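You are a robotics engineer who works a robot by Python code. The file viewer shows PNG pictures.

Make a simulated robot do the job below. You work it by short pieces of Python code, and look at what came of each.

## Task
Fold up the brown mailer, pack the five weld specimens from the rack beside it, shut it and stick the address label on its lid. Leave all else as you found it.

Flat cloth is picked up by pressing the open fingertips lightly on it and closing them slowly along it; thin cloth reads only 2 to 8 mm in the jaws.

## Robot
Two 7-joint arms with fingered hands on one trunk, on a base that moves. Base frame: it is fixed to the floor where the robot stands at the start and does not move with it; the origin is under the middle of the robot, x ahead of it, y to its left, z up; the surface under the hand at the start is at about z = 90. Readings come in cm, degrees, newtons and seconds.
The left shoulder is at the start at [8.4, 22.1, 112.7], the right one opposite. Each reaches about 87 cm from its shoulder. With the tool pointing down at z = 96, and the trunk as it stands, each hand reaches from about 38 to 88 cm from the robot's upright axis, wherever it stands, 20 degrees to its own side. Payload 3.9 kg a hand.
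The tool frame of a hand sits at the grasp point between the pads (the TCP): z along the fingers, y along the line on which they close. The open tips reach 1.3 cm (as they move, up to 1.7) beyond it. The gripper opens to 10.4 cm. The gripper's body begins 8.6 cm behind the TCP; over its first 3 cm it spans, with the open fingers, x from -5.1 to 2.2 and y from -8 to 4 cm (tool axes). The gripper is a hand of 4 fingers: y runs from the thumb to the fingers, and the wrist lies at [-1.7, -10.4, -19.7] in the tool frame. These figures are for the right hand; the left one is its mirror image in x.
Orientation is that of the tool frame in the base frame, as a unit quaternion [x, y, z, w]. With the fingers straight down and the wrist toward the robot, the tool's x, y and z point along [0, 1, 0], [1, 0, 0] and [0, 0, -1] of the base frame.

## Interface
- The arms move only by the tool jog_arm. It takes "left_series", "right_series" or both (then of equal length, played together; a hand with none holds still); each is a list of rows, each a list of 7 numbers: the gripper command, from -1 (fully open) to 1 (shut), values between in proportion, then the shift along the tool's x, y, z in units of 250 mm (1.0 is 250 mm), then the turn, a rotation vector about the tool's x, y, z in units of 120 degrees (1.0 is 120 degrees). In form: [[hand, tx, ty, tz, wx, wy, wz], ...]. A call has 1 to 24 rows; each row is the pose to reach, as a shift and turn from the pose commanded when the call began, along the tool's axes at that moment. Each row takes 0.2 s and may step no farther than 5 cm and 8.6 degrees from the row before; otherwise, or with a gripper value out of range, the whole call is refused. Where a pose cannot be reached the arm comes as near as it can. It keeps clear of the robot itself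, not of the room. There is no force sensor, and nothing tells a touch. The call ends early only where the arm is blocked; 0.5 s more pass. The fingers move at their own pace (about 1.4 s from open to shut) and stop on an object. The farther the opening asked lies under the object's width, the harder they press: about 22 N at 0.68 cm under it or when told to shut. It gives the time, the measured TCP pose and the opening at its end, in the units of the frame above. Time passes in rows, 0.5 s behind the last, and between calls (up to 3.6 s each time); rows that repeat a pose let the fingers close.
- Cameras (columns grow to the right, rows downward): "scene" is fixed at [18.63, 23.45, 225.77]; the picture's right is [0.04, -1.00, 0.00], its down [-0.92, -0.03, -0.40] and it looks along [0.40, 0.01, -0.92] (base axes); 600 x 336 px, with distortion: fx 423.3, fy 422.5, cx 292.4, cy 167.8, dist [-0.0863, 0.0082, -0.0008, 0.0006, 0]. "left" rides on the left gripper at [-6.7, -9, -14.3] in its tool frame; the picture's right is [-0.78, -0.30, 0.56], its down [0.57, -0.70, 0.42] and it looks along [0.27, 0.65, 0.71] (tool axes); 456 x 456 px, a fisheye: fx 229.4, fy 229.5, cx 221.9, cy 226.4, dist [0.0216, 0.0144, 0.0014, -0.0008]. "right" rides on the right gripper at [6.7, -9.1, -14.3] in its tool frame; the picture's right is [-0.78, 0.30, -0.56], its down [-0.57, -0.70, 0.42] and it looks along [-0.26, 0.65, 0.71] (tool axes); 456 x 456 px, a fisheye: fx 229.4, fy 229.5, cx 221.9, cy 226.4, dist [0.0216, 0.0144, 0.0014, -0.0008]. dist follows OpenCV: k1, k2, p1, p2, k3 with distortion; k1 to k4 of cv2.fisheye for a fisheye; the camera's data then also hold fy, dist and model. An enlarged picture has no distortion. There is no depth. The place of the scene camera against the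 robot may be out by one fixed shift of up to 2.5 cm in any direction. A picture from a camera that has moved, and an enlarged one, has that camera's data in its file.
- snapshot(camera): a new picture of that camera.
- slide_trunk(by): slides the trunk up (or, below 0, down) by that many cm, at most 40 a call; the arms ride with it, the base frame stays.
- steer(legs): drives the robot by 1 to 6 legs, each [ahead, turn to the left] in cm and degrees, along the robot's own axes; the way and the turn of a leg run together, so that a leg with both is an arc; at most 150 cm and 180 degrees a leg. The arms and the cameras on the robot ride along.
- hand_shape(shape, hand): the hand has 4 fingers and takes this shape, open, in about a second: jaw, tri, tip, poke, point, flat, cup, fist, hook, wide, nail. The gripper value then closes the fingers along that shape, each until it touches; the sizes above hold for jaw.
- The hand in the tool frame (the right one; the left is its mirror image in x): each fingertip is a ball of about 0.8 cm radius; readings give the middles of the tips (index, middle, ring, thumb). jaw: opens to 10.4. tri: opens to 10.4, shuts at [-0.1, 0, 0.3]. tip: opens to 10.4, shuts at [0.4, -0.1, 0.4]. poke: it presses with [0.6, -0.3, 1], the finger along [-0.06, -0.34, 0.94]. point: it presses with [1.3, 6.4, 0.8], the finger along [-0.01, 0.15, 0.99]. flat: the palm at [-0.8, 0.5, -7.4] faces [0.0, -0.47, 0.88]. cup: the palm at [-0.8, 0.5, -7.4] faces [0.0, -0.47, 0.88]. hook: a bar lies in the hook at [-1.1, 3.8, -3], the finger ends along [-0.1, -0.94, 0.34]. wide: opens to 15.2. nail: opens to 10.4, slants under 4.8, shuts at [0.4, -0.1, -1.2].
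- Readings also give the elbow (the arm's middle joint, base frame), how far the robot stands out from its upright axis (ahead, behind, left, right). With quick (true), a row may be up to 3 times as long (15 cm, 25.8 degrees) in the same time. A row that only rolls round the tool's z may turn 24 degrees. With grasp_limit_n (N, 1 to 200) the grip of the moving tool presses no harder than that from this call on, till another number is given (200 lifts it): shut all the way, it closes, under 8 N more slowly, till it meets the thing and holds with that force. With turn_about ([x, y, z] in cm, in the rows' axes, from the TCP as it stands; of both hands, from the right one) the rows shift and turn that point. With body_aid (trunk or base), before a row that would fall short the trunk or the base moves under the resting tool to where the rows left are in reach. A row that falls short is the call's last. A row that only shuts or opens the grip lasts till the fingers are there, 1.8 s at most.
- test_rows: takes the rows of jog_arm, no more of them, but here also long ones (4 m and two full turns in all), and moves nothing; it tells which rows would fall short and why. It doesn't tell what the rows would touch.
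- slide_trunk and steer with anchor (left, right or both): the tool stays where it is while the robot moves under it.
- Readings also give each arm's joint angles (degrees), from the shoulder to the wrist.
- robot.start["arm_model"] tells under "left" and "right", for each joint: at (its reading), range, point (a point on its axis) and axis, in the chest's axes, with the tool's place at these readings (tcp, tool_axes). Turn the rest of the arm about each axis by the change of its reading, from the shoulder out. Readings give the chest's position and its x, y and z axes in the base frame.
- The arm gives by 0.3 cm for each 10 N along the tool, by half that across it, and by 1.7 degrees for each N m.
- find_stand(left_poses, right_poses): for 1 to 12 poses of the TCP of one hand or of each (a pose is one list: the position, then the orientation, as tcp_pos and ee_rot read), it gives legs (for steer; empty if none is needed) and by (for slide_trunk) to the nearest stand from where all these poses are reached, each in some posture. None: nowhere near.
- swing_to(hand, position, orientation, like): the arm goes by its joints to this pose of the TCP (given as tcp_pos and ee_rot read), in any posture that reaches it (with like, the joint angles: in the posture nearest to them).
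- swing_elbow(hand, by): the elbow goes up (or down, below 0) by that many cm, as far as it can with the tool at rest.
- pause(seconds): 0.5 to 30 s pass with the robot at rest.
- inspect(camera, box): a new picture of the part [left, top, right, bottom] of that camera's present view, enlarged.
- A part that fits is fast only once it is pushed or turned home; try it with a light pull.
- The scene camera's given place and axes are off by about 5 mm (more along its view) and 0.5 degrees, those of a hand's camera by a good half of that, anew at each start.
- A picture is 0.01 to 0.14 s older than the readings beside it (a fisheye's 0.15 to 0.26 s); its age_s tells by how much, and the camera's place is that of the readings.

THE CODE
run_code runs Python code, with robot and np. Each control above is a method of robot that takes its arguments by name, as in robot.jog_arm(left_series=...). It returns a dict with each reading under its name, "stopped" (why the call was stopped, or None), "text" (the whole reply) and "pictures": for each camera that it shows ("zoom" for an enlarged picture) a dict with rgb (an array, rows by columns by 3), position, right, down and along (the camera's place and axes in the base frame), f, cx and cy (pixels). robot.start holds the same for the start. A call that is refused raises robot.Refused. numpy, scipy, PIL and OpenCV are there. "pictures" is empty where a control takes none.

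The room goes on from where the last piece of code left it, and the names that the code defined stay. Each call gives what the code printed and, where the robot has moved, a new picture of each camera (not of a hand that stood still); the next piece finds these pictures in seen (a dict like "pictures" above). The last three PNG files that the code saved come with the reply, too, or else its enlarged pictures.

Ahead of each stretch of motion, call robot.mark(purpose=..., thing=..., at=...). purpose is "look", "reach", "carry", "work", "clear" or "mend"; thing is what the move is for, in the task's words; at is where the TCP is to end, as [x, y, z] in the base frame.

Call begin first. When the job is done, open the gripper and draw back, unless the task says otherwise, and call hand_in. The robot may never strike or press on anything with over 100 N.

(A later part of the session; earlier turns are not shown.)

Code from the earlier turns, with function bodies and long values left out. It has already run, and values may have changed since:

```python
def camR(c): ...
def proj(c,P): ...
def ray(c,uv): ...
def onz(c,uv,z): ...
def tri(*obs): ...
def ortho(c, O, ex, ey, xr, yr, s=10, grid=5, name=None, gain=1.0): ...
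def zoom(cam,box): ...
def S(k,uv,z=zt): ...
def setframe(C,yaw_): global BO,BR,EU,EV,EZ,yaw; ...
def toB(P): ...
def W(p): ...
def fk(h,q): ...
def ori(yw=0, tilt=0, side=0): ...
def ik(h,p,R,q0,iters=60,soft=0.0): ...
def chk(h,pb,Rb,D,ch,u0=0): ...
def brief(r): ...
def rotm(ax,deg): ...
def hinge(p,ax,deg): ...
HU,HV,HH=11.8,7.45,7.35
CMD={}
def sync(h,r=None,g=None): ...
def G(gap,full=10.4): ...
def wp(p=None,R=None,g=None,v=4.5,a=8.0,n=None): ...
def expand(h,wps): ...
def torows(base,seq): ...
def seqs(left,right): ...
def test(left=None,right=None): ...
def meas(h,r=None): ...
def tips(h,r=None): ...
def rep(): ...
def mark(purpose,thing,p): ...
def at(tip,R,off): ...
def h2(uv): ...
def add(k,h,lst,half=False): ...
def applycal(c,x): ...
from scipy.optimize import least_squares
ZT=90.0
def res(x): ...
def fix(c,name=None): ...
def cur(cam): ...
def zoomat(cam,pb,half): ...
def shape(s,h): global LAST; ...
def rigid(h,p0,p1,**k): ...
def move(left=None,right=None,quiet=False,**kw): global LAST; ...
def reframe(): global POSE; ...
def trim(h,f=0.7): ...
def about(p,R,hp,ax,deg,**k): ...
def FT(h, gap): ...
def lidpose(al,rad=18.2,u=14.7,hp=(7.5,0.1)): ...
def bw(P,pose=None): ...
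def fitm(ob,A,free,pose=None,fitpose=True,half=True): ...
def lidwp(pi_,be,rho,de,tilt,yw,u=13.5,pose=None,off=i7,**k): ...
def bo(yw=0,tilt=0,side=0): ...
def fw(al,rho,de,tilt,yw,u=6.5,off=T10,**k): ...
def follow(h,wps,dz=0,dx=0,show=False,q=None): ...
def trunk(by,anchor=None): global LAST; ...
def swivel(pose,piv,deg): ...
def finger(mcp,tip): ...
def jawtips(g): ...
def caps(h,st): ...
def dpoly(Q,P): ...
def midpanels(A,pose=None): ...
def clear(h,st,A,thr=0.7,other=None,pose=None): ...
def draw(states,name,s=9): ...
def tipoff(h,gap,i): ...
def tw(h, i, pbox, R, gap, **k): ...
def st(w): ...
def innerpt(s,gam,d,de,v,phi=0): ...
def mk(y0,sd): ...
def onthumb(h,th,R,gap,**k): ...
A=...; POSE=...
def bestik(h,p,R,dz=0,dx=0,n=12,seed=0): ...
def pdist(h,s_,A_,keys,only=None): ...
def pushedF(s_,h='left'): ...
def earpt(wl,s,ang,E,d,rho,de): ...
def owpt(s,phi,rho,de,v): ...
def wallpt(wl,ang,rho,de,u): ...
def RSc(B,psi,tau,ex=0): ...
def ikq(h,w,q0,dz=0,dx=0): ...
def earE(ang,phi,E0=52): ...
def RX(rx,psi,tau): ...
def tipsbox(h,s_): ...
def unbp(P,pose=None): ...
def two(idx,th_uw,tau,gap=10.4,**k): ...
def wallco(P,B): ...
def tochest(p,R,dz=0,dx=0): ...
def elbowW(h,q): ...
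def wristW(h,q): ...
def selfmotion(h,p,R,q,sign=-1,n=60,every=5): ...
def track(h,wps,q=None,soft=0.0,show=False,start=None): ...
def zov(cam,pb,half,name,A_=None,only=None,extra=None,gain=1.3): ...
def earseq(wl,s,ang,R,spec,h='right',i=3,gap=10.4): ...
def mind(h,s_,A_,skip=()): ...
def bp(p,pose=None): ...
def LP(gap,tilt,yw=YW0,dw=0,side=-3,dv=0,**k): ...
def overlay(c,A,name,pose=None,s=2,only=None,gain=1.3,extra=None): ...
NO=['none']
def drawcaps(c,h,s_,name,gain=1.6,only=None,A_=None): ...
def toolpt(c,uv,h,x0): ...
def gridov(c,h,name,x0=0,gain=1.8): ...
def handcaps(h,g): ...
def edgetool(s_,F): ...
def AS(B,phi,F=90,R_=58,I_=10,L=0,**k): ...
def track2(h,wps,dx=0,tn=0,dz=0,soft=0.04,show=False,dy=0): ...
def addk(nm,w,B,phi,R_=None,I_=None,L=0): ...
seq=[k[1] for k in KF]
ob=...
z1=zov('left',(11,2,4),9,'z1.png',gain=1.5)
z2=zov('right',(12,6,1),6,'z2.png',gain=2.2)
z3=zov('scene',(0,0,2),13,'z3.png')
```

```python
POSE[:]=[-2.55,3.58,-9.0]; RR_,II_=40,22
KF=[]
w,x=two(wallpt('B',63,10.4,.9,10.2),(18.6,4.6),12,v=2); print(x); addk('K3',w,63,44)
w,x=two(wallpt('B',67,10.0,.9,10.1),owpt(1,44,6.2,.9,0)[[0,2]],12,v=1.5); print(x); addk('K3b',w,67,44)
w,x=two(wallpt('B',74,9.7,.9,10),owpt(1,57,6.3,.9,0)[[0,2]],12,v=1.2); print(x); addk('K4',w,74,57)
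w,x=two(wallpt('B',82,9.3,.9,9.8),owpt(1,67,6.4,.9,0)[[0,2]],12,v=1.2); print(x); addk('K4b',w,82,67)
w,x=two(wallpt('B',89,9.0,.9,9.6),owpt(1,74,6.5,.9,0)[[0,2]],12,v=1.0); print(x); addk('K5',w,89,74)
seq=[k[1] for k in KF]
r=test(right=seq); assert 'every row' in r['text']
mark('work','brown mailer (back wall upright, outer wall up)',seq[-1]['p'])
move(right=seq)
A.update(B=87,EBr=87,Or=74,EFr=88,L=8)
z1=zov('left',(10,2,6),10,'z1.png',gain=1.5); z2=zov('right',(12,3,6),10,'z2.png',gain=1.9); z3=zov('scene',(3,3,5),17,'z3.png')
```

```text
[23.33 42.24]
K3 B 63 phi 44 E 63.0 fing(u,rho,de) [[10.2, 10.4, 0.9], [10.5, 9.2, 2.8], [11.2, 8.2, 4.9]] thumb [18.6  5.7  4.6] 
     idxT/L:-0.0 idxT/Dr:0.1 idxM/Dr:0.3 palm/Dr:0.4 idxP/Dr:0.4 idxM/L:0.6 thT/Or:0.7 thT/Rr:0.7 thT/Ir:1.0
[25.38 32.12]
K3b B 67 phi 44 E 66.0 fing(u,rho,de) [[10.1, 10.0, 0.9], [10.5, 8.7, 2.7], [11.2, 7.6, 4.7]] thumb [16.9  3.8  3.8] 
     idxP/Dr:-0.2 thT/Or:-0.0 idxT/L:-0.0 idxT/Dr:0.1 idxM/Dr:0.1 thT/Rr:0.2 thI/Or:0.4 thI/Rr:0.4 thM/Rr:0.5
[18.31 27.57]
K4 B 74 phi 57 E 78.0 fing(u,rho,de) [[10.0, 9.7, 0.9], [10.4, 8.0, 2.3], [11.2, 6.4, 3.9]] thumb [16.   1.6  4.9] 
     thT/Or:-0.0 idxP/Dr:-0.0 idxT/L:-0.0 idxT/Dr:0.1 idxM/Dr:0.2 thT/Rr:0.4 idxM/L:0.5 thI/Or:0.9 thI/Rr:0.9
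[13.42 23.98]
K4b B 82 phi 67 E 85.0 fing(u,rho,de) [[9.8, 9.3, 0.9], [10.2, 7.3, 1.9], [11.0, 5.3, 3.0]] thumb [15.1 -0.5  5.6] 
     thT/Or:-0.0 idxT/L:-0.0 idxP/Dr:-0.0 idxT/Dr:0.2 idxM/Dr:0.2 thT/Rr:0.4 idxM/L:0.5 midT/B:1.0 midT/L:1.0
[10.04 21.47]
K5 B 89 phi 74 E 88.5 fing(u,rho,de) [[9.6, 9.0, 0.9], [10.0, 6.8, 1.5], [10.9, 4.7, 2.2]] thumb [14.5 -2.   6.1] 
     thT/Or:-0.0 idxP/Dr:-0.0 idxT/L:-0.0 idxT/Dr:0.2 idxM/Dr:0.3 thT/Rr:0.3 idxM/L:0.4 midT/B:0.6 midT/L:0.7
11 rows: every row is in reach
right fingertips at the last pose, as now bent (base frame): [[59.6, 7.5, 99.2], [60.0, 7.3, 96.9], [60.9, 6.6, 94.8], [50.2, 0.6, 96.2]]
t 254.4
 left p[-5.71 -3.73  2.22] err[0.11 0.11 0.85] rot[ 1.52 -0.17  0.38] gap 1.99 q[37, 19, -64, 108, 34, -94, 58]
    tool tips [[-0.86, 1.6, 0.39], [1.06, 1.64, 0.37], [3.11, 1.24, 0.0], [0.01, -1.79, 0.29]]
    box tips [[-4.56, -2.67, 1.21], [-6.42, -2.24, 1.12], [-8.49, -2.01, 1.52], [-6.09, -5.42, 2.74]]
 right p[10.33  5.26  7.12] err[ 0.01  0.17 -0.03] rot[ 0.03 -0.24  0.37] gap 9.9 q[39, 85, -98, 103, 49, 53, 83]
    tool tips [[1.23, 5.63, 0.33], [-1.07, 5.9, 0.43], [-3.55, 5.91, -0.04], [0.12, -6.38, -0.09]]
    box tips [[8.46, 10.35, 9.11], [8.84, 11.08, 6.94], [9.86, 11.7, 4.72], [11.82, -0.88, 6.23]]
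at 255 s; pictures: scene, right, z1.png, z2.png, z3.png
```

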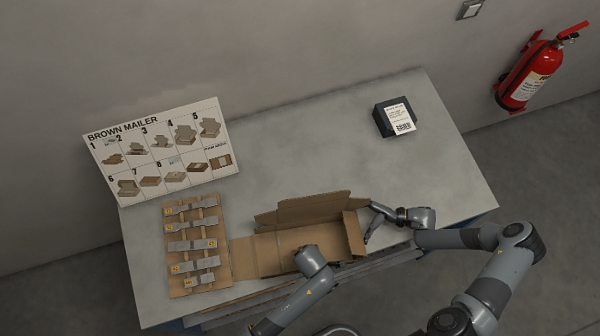

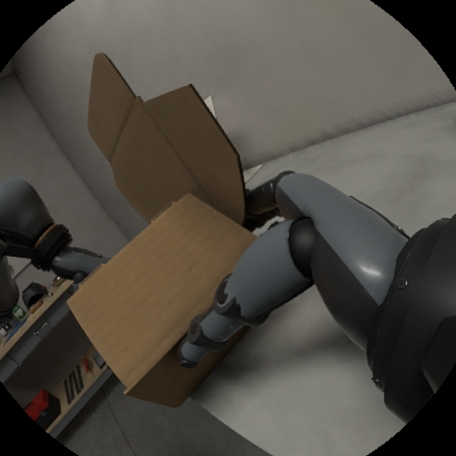

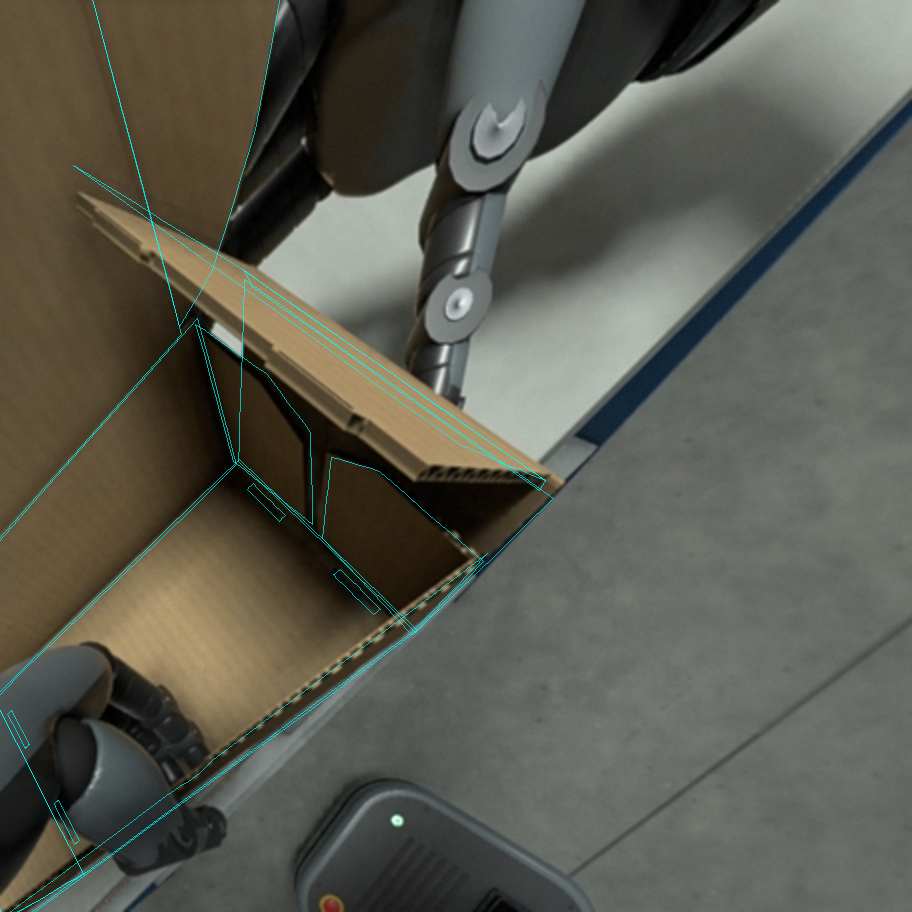

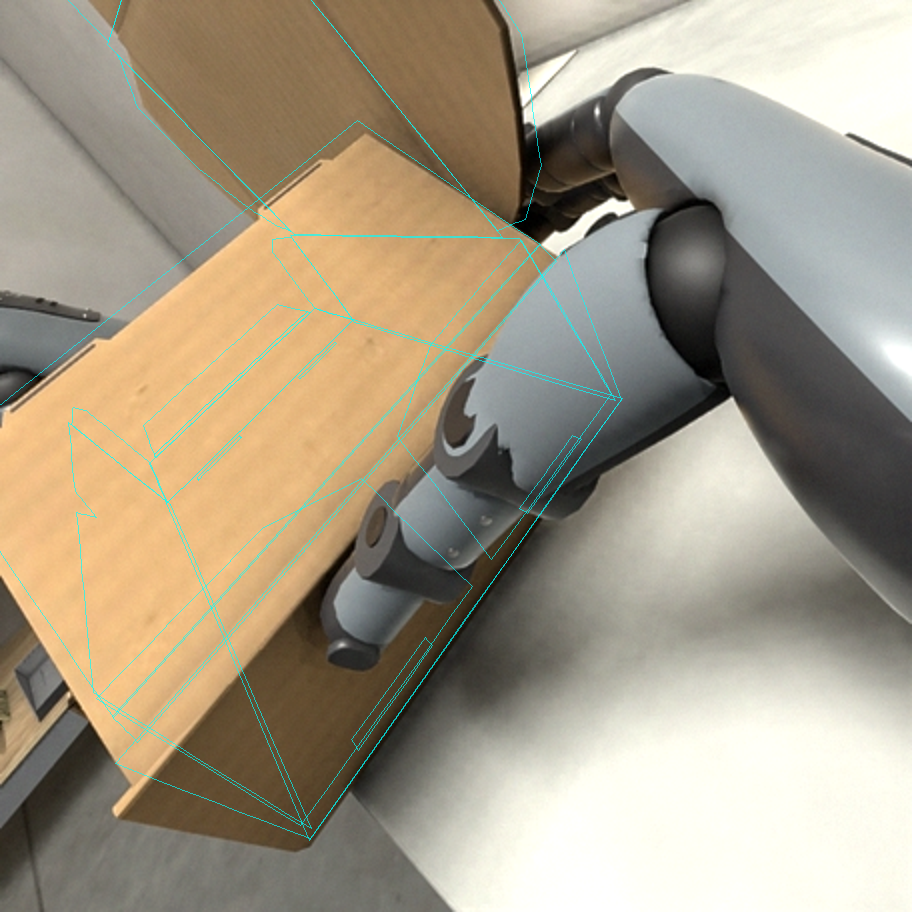

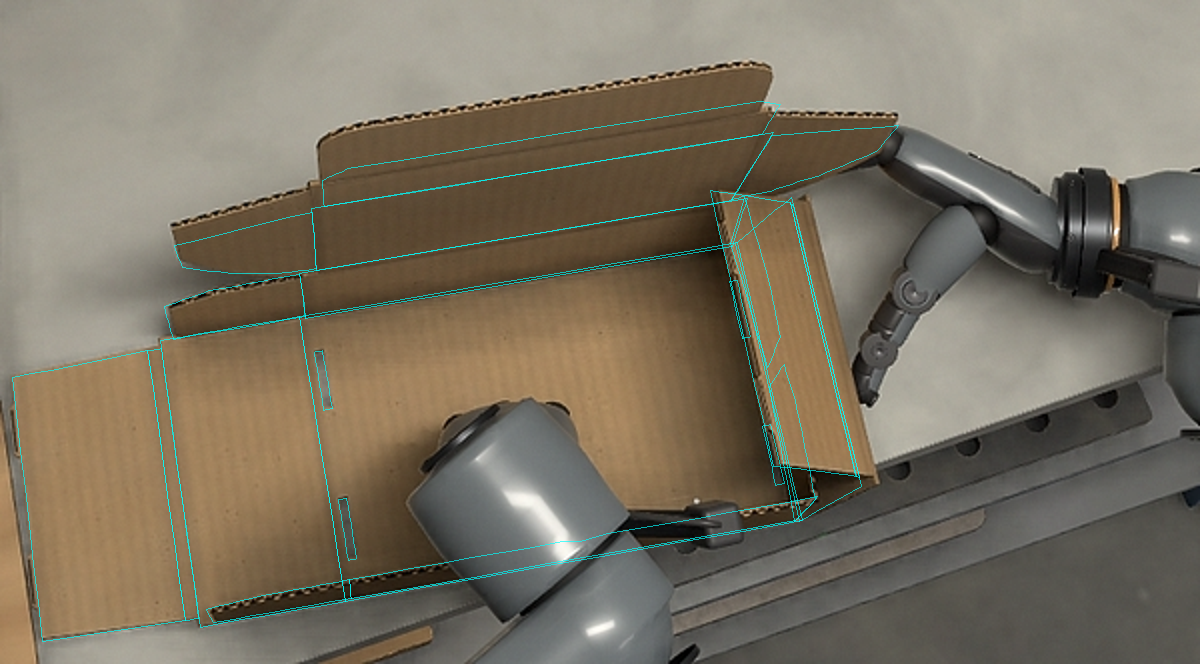

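```python
ob=[(z3,'slotl1',None,(323,380)),(z3,'slotl-1',None,(347,528)),(z1,'slotr-1',None,(357,592)),(z1,'slotr1',None,(266,502)),
    (z1,'Ir',1,(415,479)),(z1,'Ir',2,(77,201)),(z2,'Ir',2,(363,141)),(z3,'Ir',1,(780,467)),(z3,'Ir',2,(718,193)),(z1,'Or',1,(558,486)),(z3,'Or',1,(873,484)),(z3,'Or',2,(806,199)),(z2,'Or',1,(117,806)),
    (z1,'EBr',2,(304,432)),(z1,'EBr',4,(197,322)),(z3,'EBl',2,(165,306)),(z1,'F',2,(480,561)),(z1,'EFr',2,(330,457)),(z3,'EFl',2,(208,609)),(z3,'Dl',4,(172,229)),(z3,'Dr',4,(896,122))]
ps,A2=fitm(ob,dict(A,Rr=50,Ir=15),['B','F','EBr','EFr','Or','Rr','L','Dr'])
print(np.round(unbp(tips('right')),2),np.round(tipsbox('right',CMD['right']),2))
```

```text
pose [-2.55  3.61 -9.07] {'B': 86.5, 'F': 87.7, 'EBr': 88.7, 'EFr': 88.4, 'Or': 69.2, 'Rr': 52.3, 'L': 5.0, 'Dr': 5.2} res [0.03 0.03 0.05 0.01 0.5  0.4  0.29 0.32 0.36 0.27 0.06 0.24 0.22 0.07 0.1  0.08 0.22 0.03 0.07 0.01 0.04]
[[ 9.74  8.34  9.03]
 [10.    9.11  6.89]
 [10.9   9.88  4.68]
 [14.77 -2.14  6.17]] [[ 9.6   8.51  9.08]
 [10.02  9.06  6.91]
 [10.86  9.78  4.76]
 [14.46 -2.01  6.1 ]]
at 255 s; pictures: none, as the robot has not moved
```

```python
def trib(*o):
    P,res=tri(*[(c,h2(uv)) for c,uv in o]); q=unbp(toB(P)-[0,0,ZT]); return np.round(q,2),res
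for nm,o in [('Or front top',[(z1,(558,486)),(z3,(873,484)),(z2,(117,806))]),('Ir tip front',[(z1,(415,479)),(z3,(780,467))]),('Ir tip back',[(z1,(77,201)),(z2,(363,141)),(z3,(718,193))])]:
    q,res=trib(*o); print(nm,q,res,np.hypot(q[0]-HU,q[2]-0.1),np.degrees(np.arctan2(q[2]-0.1,q[0]-HU)))
z4=zov('left',(13.5,-7,7.5),3,'z4.png',only=NO,gain=1.8); z5=zov('right',(14,-7,7),3.5,'z5.png',only=NO,gain=1.8); z6=zov('scene',(13,-4,8),5,'z6.png',only=NO,gain=1.5)
```

```text
Or front top [14.36 -7.4   7.03] [0.24, 0.02, 0.25] 7.3877263078703725 69.72534813978191
Ir tip front [ 9.16 -6.34 11.52] [0.3, 0.3] 11.721177415259953 103.01660008007416
Ir tip back [ 8.76  6.69 12.61] [0.36, 0.19, 0.39] 12.874070840258725 103.65845084914366
at 255 s; pictures: z4.png, z5.png, z6.png
```

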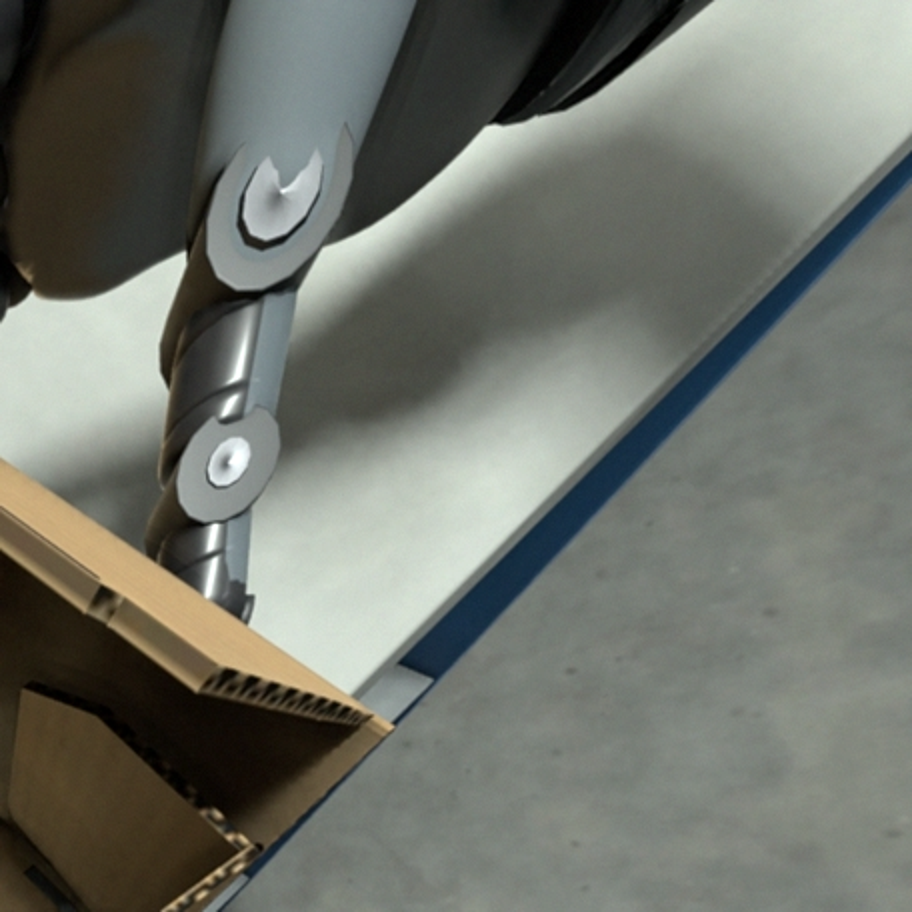

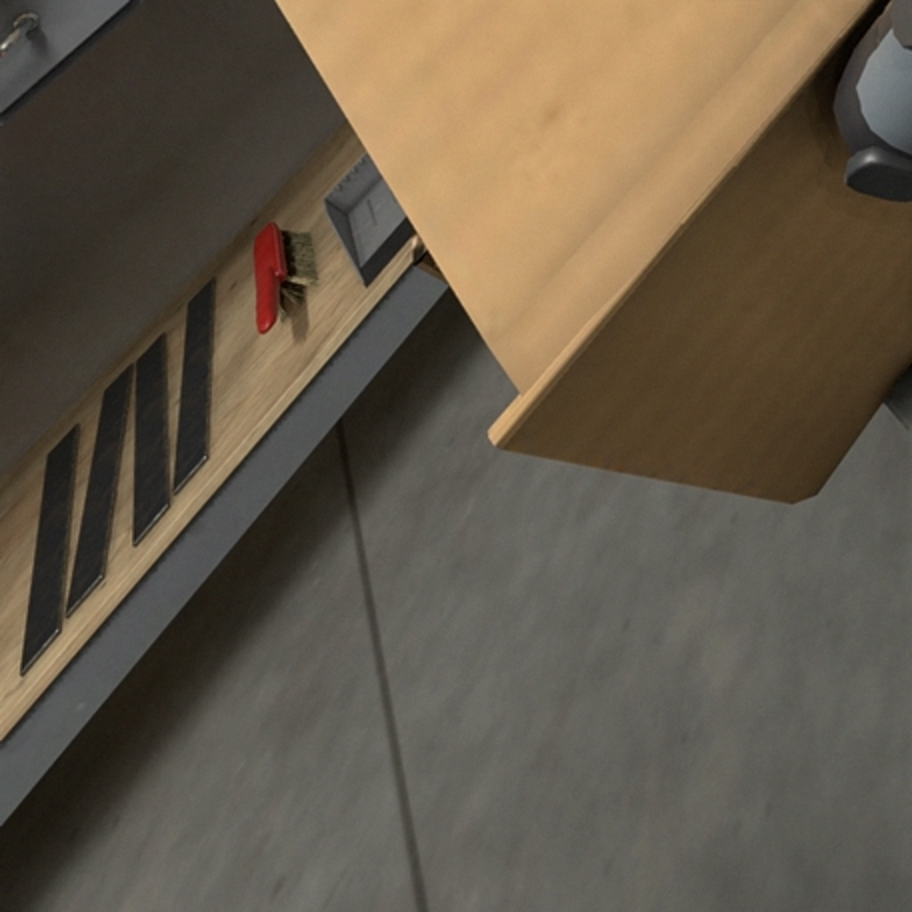

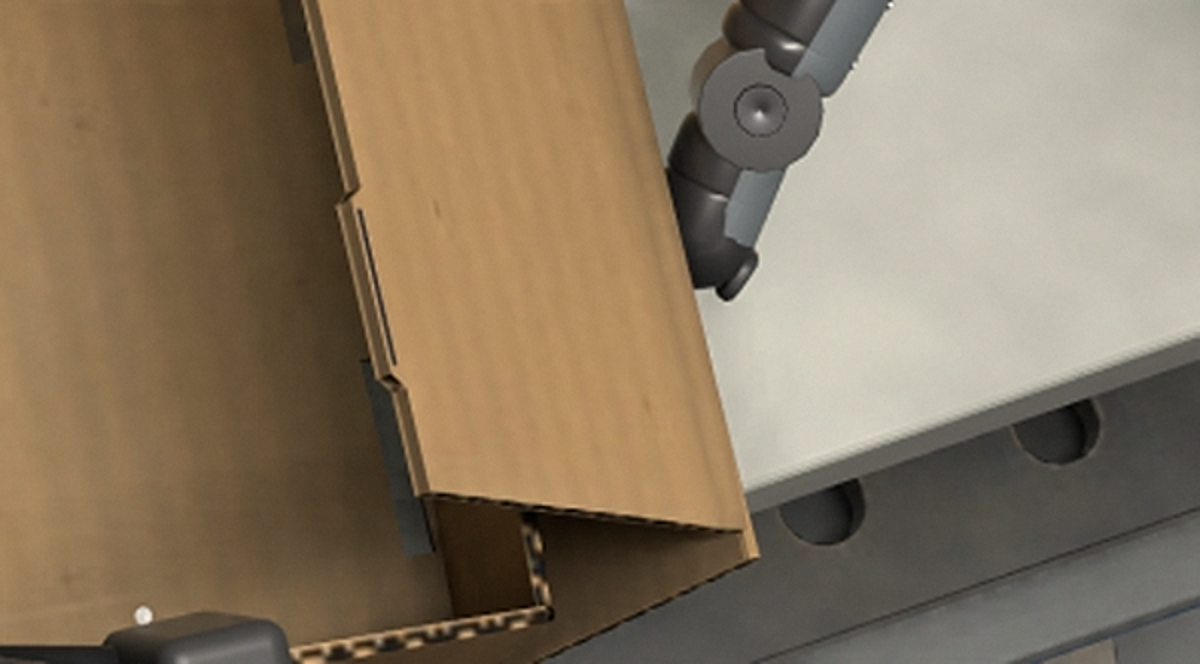

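```python
A.update(A2); A['Ir']=12; A['Rr']=55
def hold2(th_uw,tau=12,wi=9.1,ui=9.6,dem=0.72,dei=0.45,**k):
    vi=8.2
    for _ in range(4):
        w,x=two(np.array([ui,vi,wi]),th_uw,tau,**k); T=tipsbox('right',st(w))
        vi+=max(dem-(min(T[1][1],T[2][1])-HV),dei-(T[0][1]-HV))
    w,x=two(np.array([ui,vi,wi]),th_uw,tau,**k); return w
seq=[hold2((13.6,6.6),dei=0.7,v=1.0),hold2((12.45,6.9),v=0.6)]
for w in seq: print(np.round(tipsbox('right',st(w)),2).tolist(),clear('right',st(w),AS(90,90,L=5,R_=55,I_=12),0.3,other=CMD['left']))
PIN=unbp(CMD['left'][0]+CMD['left'][1]@tipoff('left',2.05,1)); print(PIN, LP(2.05,-27.5,yw=-3)['p']-CMD['left'][0])
Lw=[LP(2.05,-30.5,yw=-3,dw=0.1,n=2)]
r=test(left=Lw,right=seq); assert 'every row' in r['text']
mark('work','brown mailer (right outer wall upright against the ears)',seq[-1]['p'])
move(left=Lw,right=seq)
A.update(B=90,F=90,EBr=90,Or=90,EFr=90,L=8)
print(np.round(unbp(tips('right')),2))
z1=zov('left',(10,0,7),10,'z1.png',gain=1.5); z2=zov('right',(11,-1,7),8,'z2.png',gain=1.7); z3=zov('scene',(3,3,5),15,'z3.png')
```

```text
[[9.6, 8.15, 9.1], [10.03, 8.56, 6.9], [10.9, 9.11, 4.71], [13.6, -2.85, 6.6]] idxT/L:-0.1 idxP/Dr:0.1 idxT/Dr:0.1 idxM/Dr:0.2 midT/B:0.2 idxM/L:0.3
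[[9.6, 7.9, 9.1], [10.05, 8.2, 6.88], [10.93, 8.59, 4.67], [12.45, -3.51, 6.9]] idxP/Dr:-0.7 idxT/L:-0.3 thT/Or:-0.3 idxM/Dr:-0.2 idxT/Dr:-0.2 midT/B:-0.2 thT/Rr:-0.0 idxM/L:-0.0 thT/EFr:-0.0
[-3.  -6.3  0.1] [ 0.  0. -0.]
3 rows: every row is in reach
left fingertips at the last pose, as now bent (base frame): [[42.5, 14.9, 91.0], [42.2, 16.8, 91.0], [41.7, 18.7, 91.3], [39.4, 15.3, 92.7]]
right fingertips at the last pose, as now bent (base frame): [[58.8, 7.4, 99.2], [59.2, 7.1, 96.9], [59.7, 6.3, 94.7], [47.8, 1.7, 97.0]]
t 256.0
 left p[-5.56 -3.6   2.2 ] err[0.25 0.17 0.65] rot[ 1.26 -0.08  0.49] gap 1.98 q[38, 17, -62, 106, 38, -96, 57]
    tool tips [[-0.79, 1.69, 0.33], [1.1, 1.59, 0.27], [3.11, 1.24, 0.0], [0.01, -1.79, 0.29]]
    box tips [[-4.47, -2.48, 1.13], [-6.34, -2.16, 1.13], [-8.36, -1.92, 1.44], [-5.94, -5.26, 2.82]]
 right p[9.11 4.25 7.5 ] err[-0.04  0.15 -0.04] rot[-0.08 -0.    0.17] gap 9.75 q[34, 89, -93, 115, 66, 47, 72]
    tool tips [[1.21, 5.88, 0.25], [-1.07, 5.9, 0.43], [-3.55, 5.91, -0.04], [-0.14, -6.44, -0.16]]
    box tips [[8.35, 9.97, 9.16], [8.68, 10.21, 6.91], [9.69, 10.48, 4.61], [9.58, -2.14, 6.81]]
[[ 9.69  7.95  9.08]
 [ 9.97  8.24  6.85]
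 [10.92  8.66  4.57]
 [12.77 -3.73  6.75]]
at 257 s; pictures: scene, right, left, z1.png, z2.png, z3.png
```

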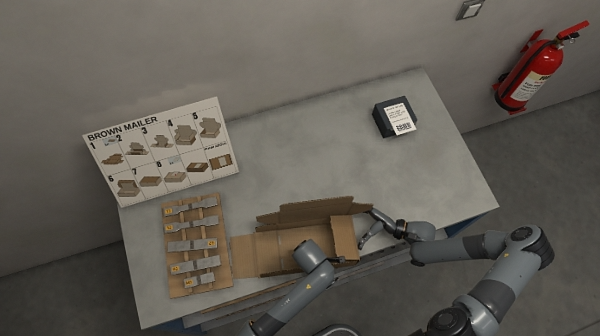

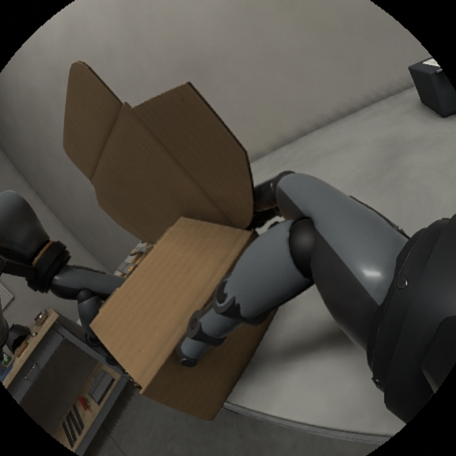

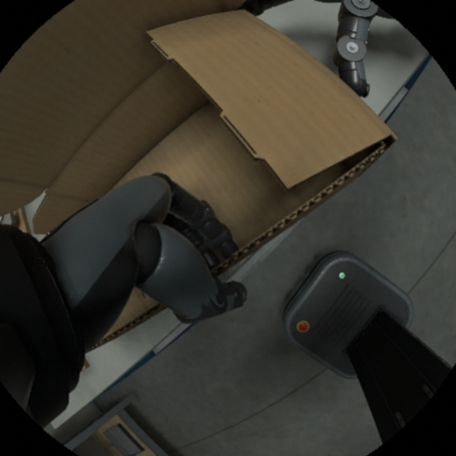

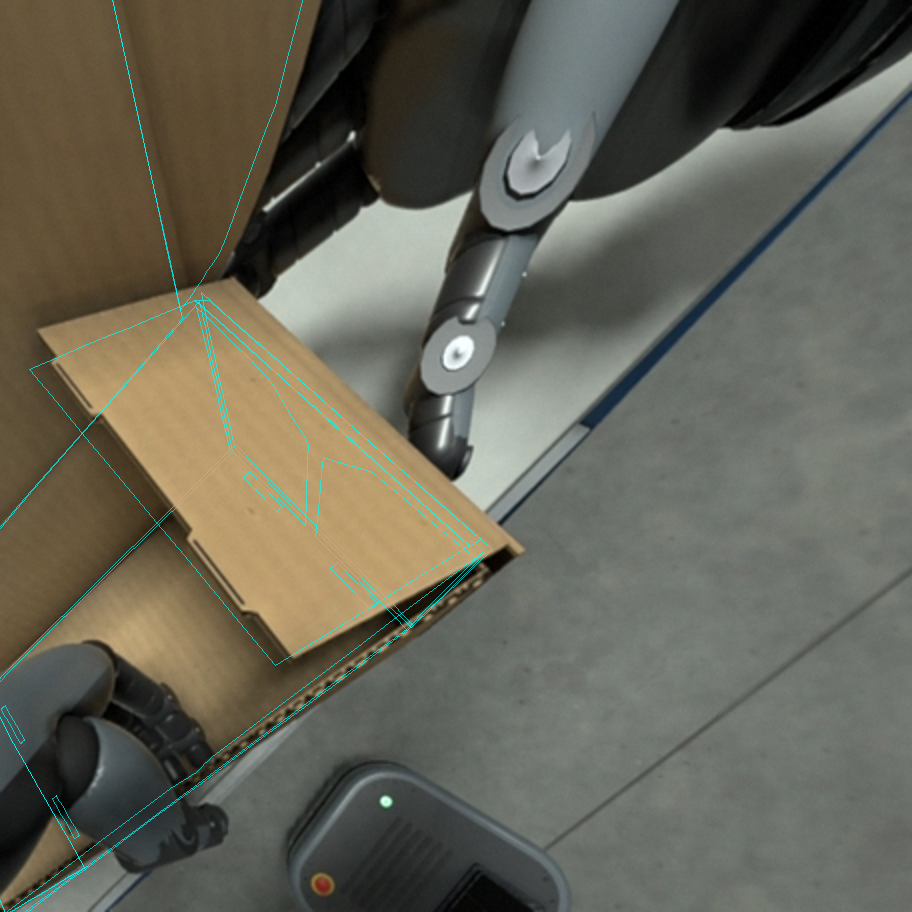

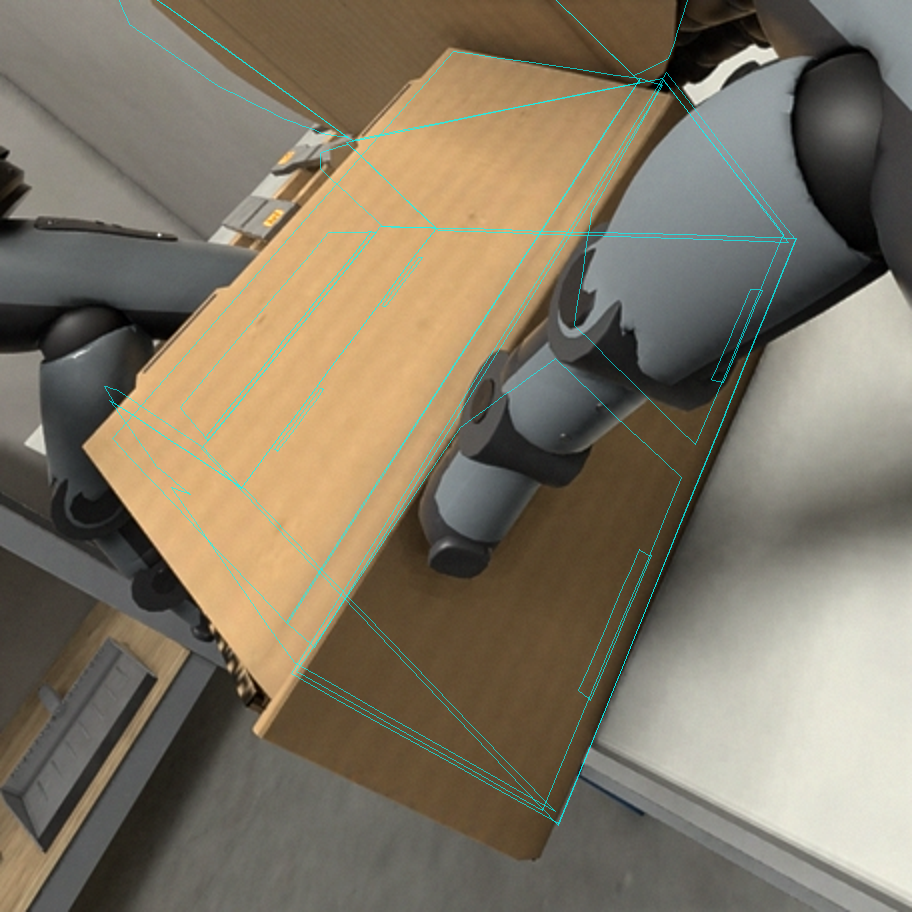

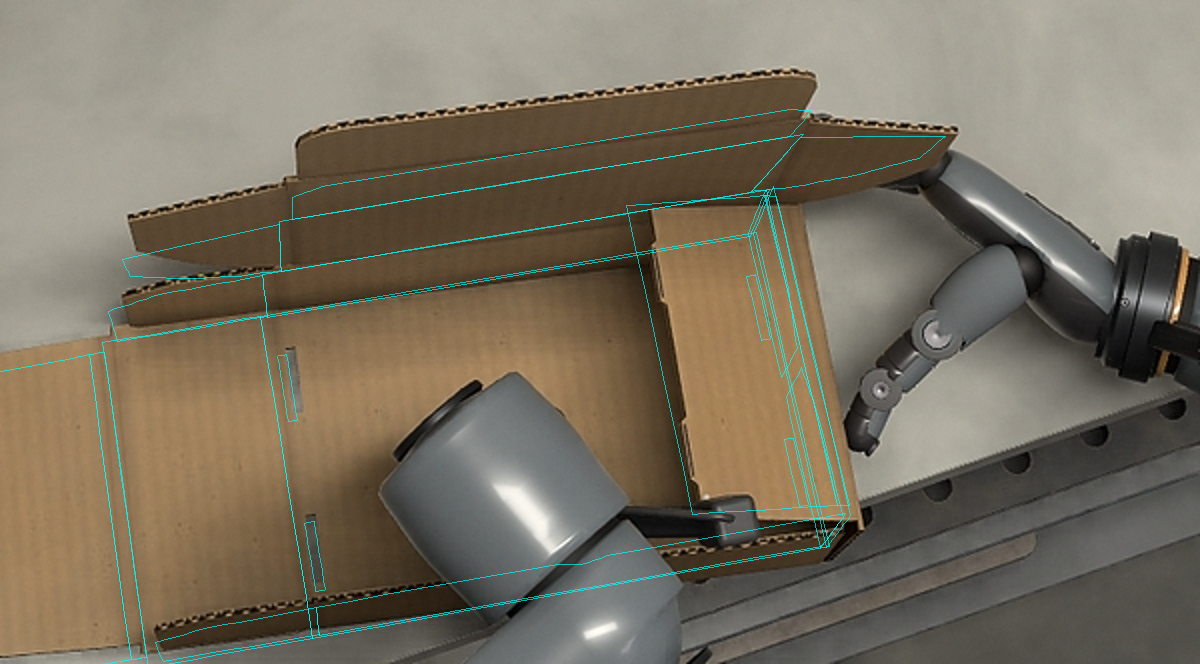

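```python
ob=[(z3,'slotl1',None,(294,380)),(z3,'slotl-1',None,(317,550)),(z3,'Or',0,(826,560)),(z2,'Or',0,(530,860)),
    (z1,'Ir',1,(291,657)),(z1,'Ir',2,(38,330)),(z2,'Ir',2,(449,50)),(z2,'Ir',1,(85,447)),(z3,'Ir',2,(652,210)),(z1,'Or',1,(519,552)),(z3,'Or',1,(859,528)),(z3,'Or',2,(800,205)),(z2,'Or',1,(256,732)),
    (z3,'EBl',2,(123,297)),(z1,'F',2,(487,570)),(z3,'EFl',2,(156,629)),(z3,'Dl',4,(129,219)),(z3,'Dr',4,(956,133)),(z3,'Ol',2,(112,325))]
ps,A2=fitm(ob,A,['B','F','Or','Rr','L','Dr'])
POSE[:]=ps; A.update(A2)
print(np.round(unbp(tips('right')),2),np.round(tipsbox('right',CMD['right']),2)); print(np.round(unbp(tips('left')),2))
overlay(z1,A,'z1.png',gain=1.5); overlay(z2,A,'z2.png',gain=1.7); overlay(z3,A,'z3.png')
```

```text
pose [ -2.35   3.37 -11.46] {'B': 90.8, 'F': 90.6, 'Or': 87.7, 'Rr': 53.7, 'L': 1.4, 'Dr': 6.3} res [0.05 0.08 0.15 0.18 0.24 0.24 0.22 0.05 0.1  0.22 0.09 0.38 0.14 0.17 0.16 0.23 0.03 0.05 0.12]
[[ 9.1   8.52  9.08]
 [ 9.38  8.82  6.85]
 [10.3   9.28  4.57]
 [12.68 -3.01  6.75]] [[ 9.02  8.47  9.1 ]
 [ 9.45  8.79  6.88]
 [10.32  9.21  4.67]
 [12.36 -2.81  6.9 ]]
[[-0.9  -6.11  1.12]
 [-2.78 -6.16  1.13]
 [-4.79 -6.33  1.43]
 [-1.79 -9.1   2.8 ]]
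at 257 s; pictures: z1.png, z2.png, z3.png
```

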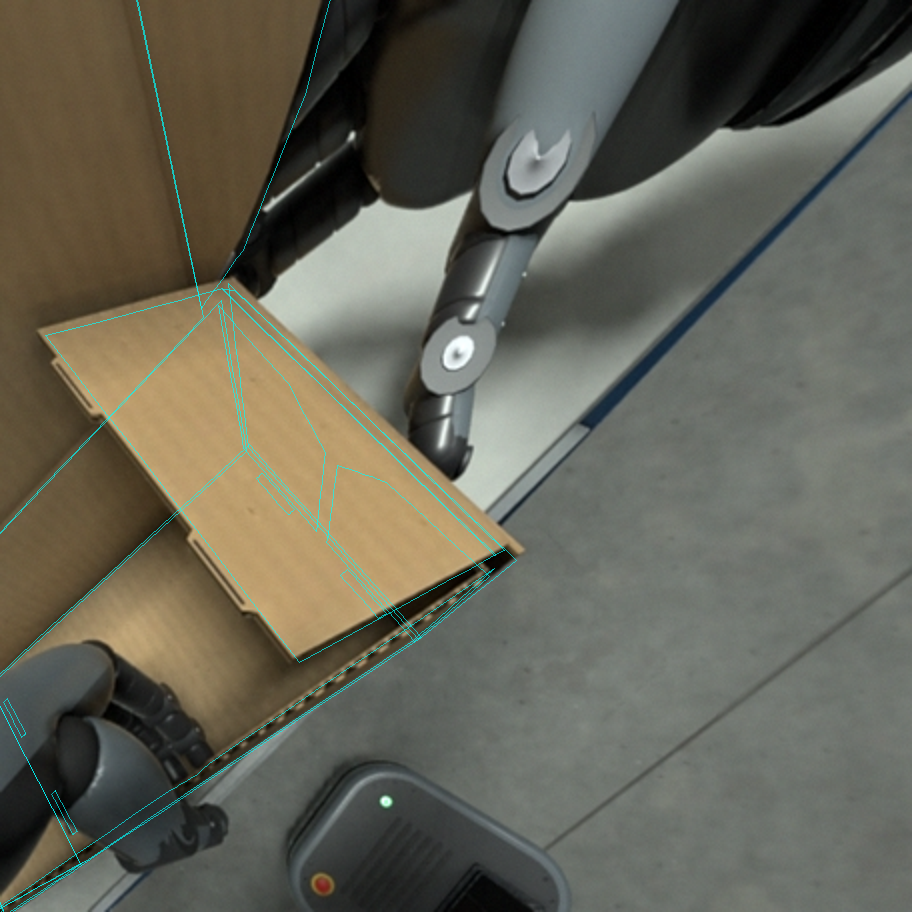

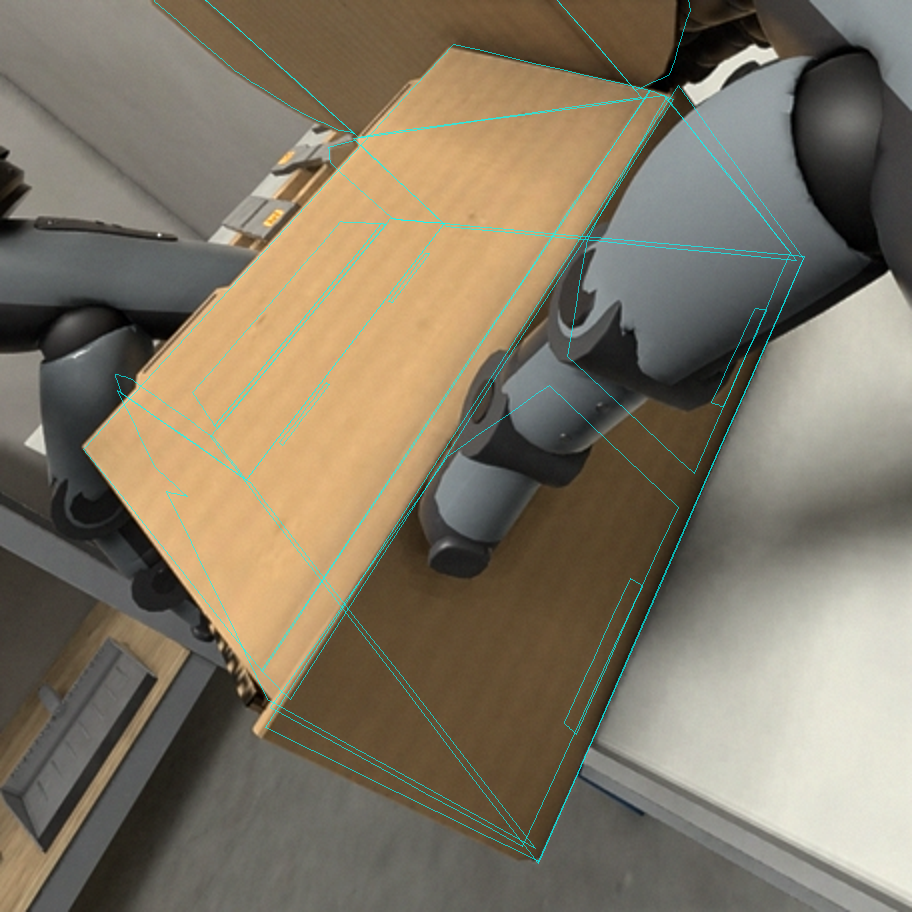

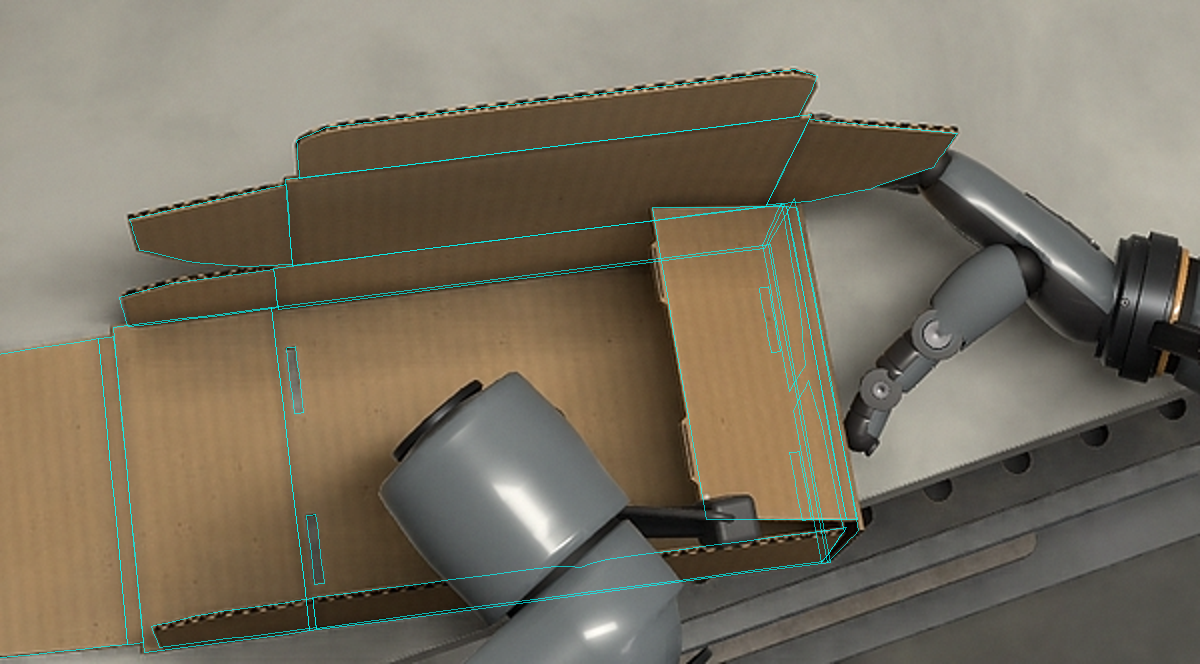

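```python
RP0=[CMD['right'][0].copy(),CMD['right'][1].copy()]
def pivthumb(uw,piv=(12.3,8.0,7.0),shift=(0,0.1,0),base=None,**k):
    p0,R0b=RP0 if base is None else base; hp=bp(piv); Rb=rotm([0,0,1],POSE[2])
    def mk(x):
        M=Rb@rotm([0,0,1],x[1])@rotm([1,0,0],x[0])@Rb.T
        return [hp+M@(p0-hp)+Rb@np.array(shift,float),M@R0b,-1.]
    def f(x):
        t=tipsbox('right',mk(x))[3]; return [t[0]-uw[0],t[2]-uw[1]]
    s_=mk(least_squares(f,[0,0]).x); return wp(s_[0],s_[1],-1.,**k)
seq=[pivthumb(x,n=1) for x in [(12.35,7.4),(12.3,7.9),(11.95,8.2),(11.5,8.35),(11.2,8.15),(11.1,7.75)]]
for w in seq: print(np.round(tipsbox('right',st(w)),2).tolist())
r=test(right=seq); assert 'every row' in r['text']
mark('work','brown mailer (press the right side wall top onto the ears)',seq[-1]['p'])
move(right=seq)
A.update(Or=90,Rr=80,Ir=14)
print(np.round(unbp(tips('right')),2))
z1=zov('left',(10,-2,7),7,'z1.png',gain=1.5); z2=zov('right',(11,-3,7.5),6,'z2.png',gain=1.7); z3=zov('scene',(3,3,5),15,'z3.png')
```

```text
[[9.02, 8.67, 9.08], [9.45, 8.88, 6.85], [10.32, 9.21, 4.61], [12.35, -2.7, 7.4]]
[[9.02, 8.78, 9.05], [9.46, 8.89, 6.81], [10.33, 9.1, 4.57], [12.3, -2.67, 7.9]]
[[9.05, 8.94, 9.03], [9.48, 8.98, 6.79], [10.36, 9.1, 4.54], [11.95, -2.64, 8.2]]
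[[9.09, 9.1, 9.02], [9.52, 9.09, 6.78], [10.4, 9.15, 4.53], [11.5, -2.6, 8.35]]
[[9.12, 9.16, 9.03], [9.55, 9.17, 6.79], [10.43, 9.24, 4.54], [11.2, -2.59, 8.15]]
[[9.12, 9.11, 9.06], [9.56, 9.2, 6.82], [10.45, 9.35, 4.58], [11.1, -2.62, 7.75]]
6 rows: every row is in reach
right fingertips at the last pose, as now bent (base frame): [[59.1, 7.4, 99.1], [59.6, 7.1, 96.9], [59.9, 6.2, 94.6], [47.7, 3.1, 97.9]]
t 258.5
 left p[-5.56 -3.59  2.21] err[0.25 0.18 0.66] rot[ 1.26 -0.08  0.49] gap 1.99 q[38, 17, -62, 106, 38, -96, 57]
    tool tips [[-0.79, 1.69, 0.33], [1.08, 1.75, 0.37], [3.11, 1.24, 0.0], [0.01, -1.79, 0.29]]
    box tips [[-4.47, -2.47, 1.14], [-6.29, -2.07, 0.98], [-8.35, -1.91, 1.45], [-5.94, -5.25, 2.83]]
 right p[8.79 4.64 8.02] err[0.14 0.1  0.08] rot[-0.51  0.18  0.76] gap 9.83 q[33, 90, -91, 120, 78, 43, 67]
    tool tips [[1.09, 4.95, 0.54], [-1.07, 5.9, 0.43], [-3.55, 5.91, -0.04], [0.28, -6.51, -0.22]]
    box tips [[8.36, 9.62, 9.02], [8.97, 10.55, 6.93], [9.94, 10.51, 4.6], [8.53, -1.87, 8.29]]
[[ 9.18  8.18  8.94]
 [ 9.6   9.21  6.88]
 [10.55  9.36  4.56]
 [11.61 -2.95  8.22]]
at 260 s; pictures: scene, right, z1.png, z2.png, z3.png
```

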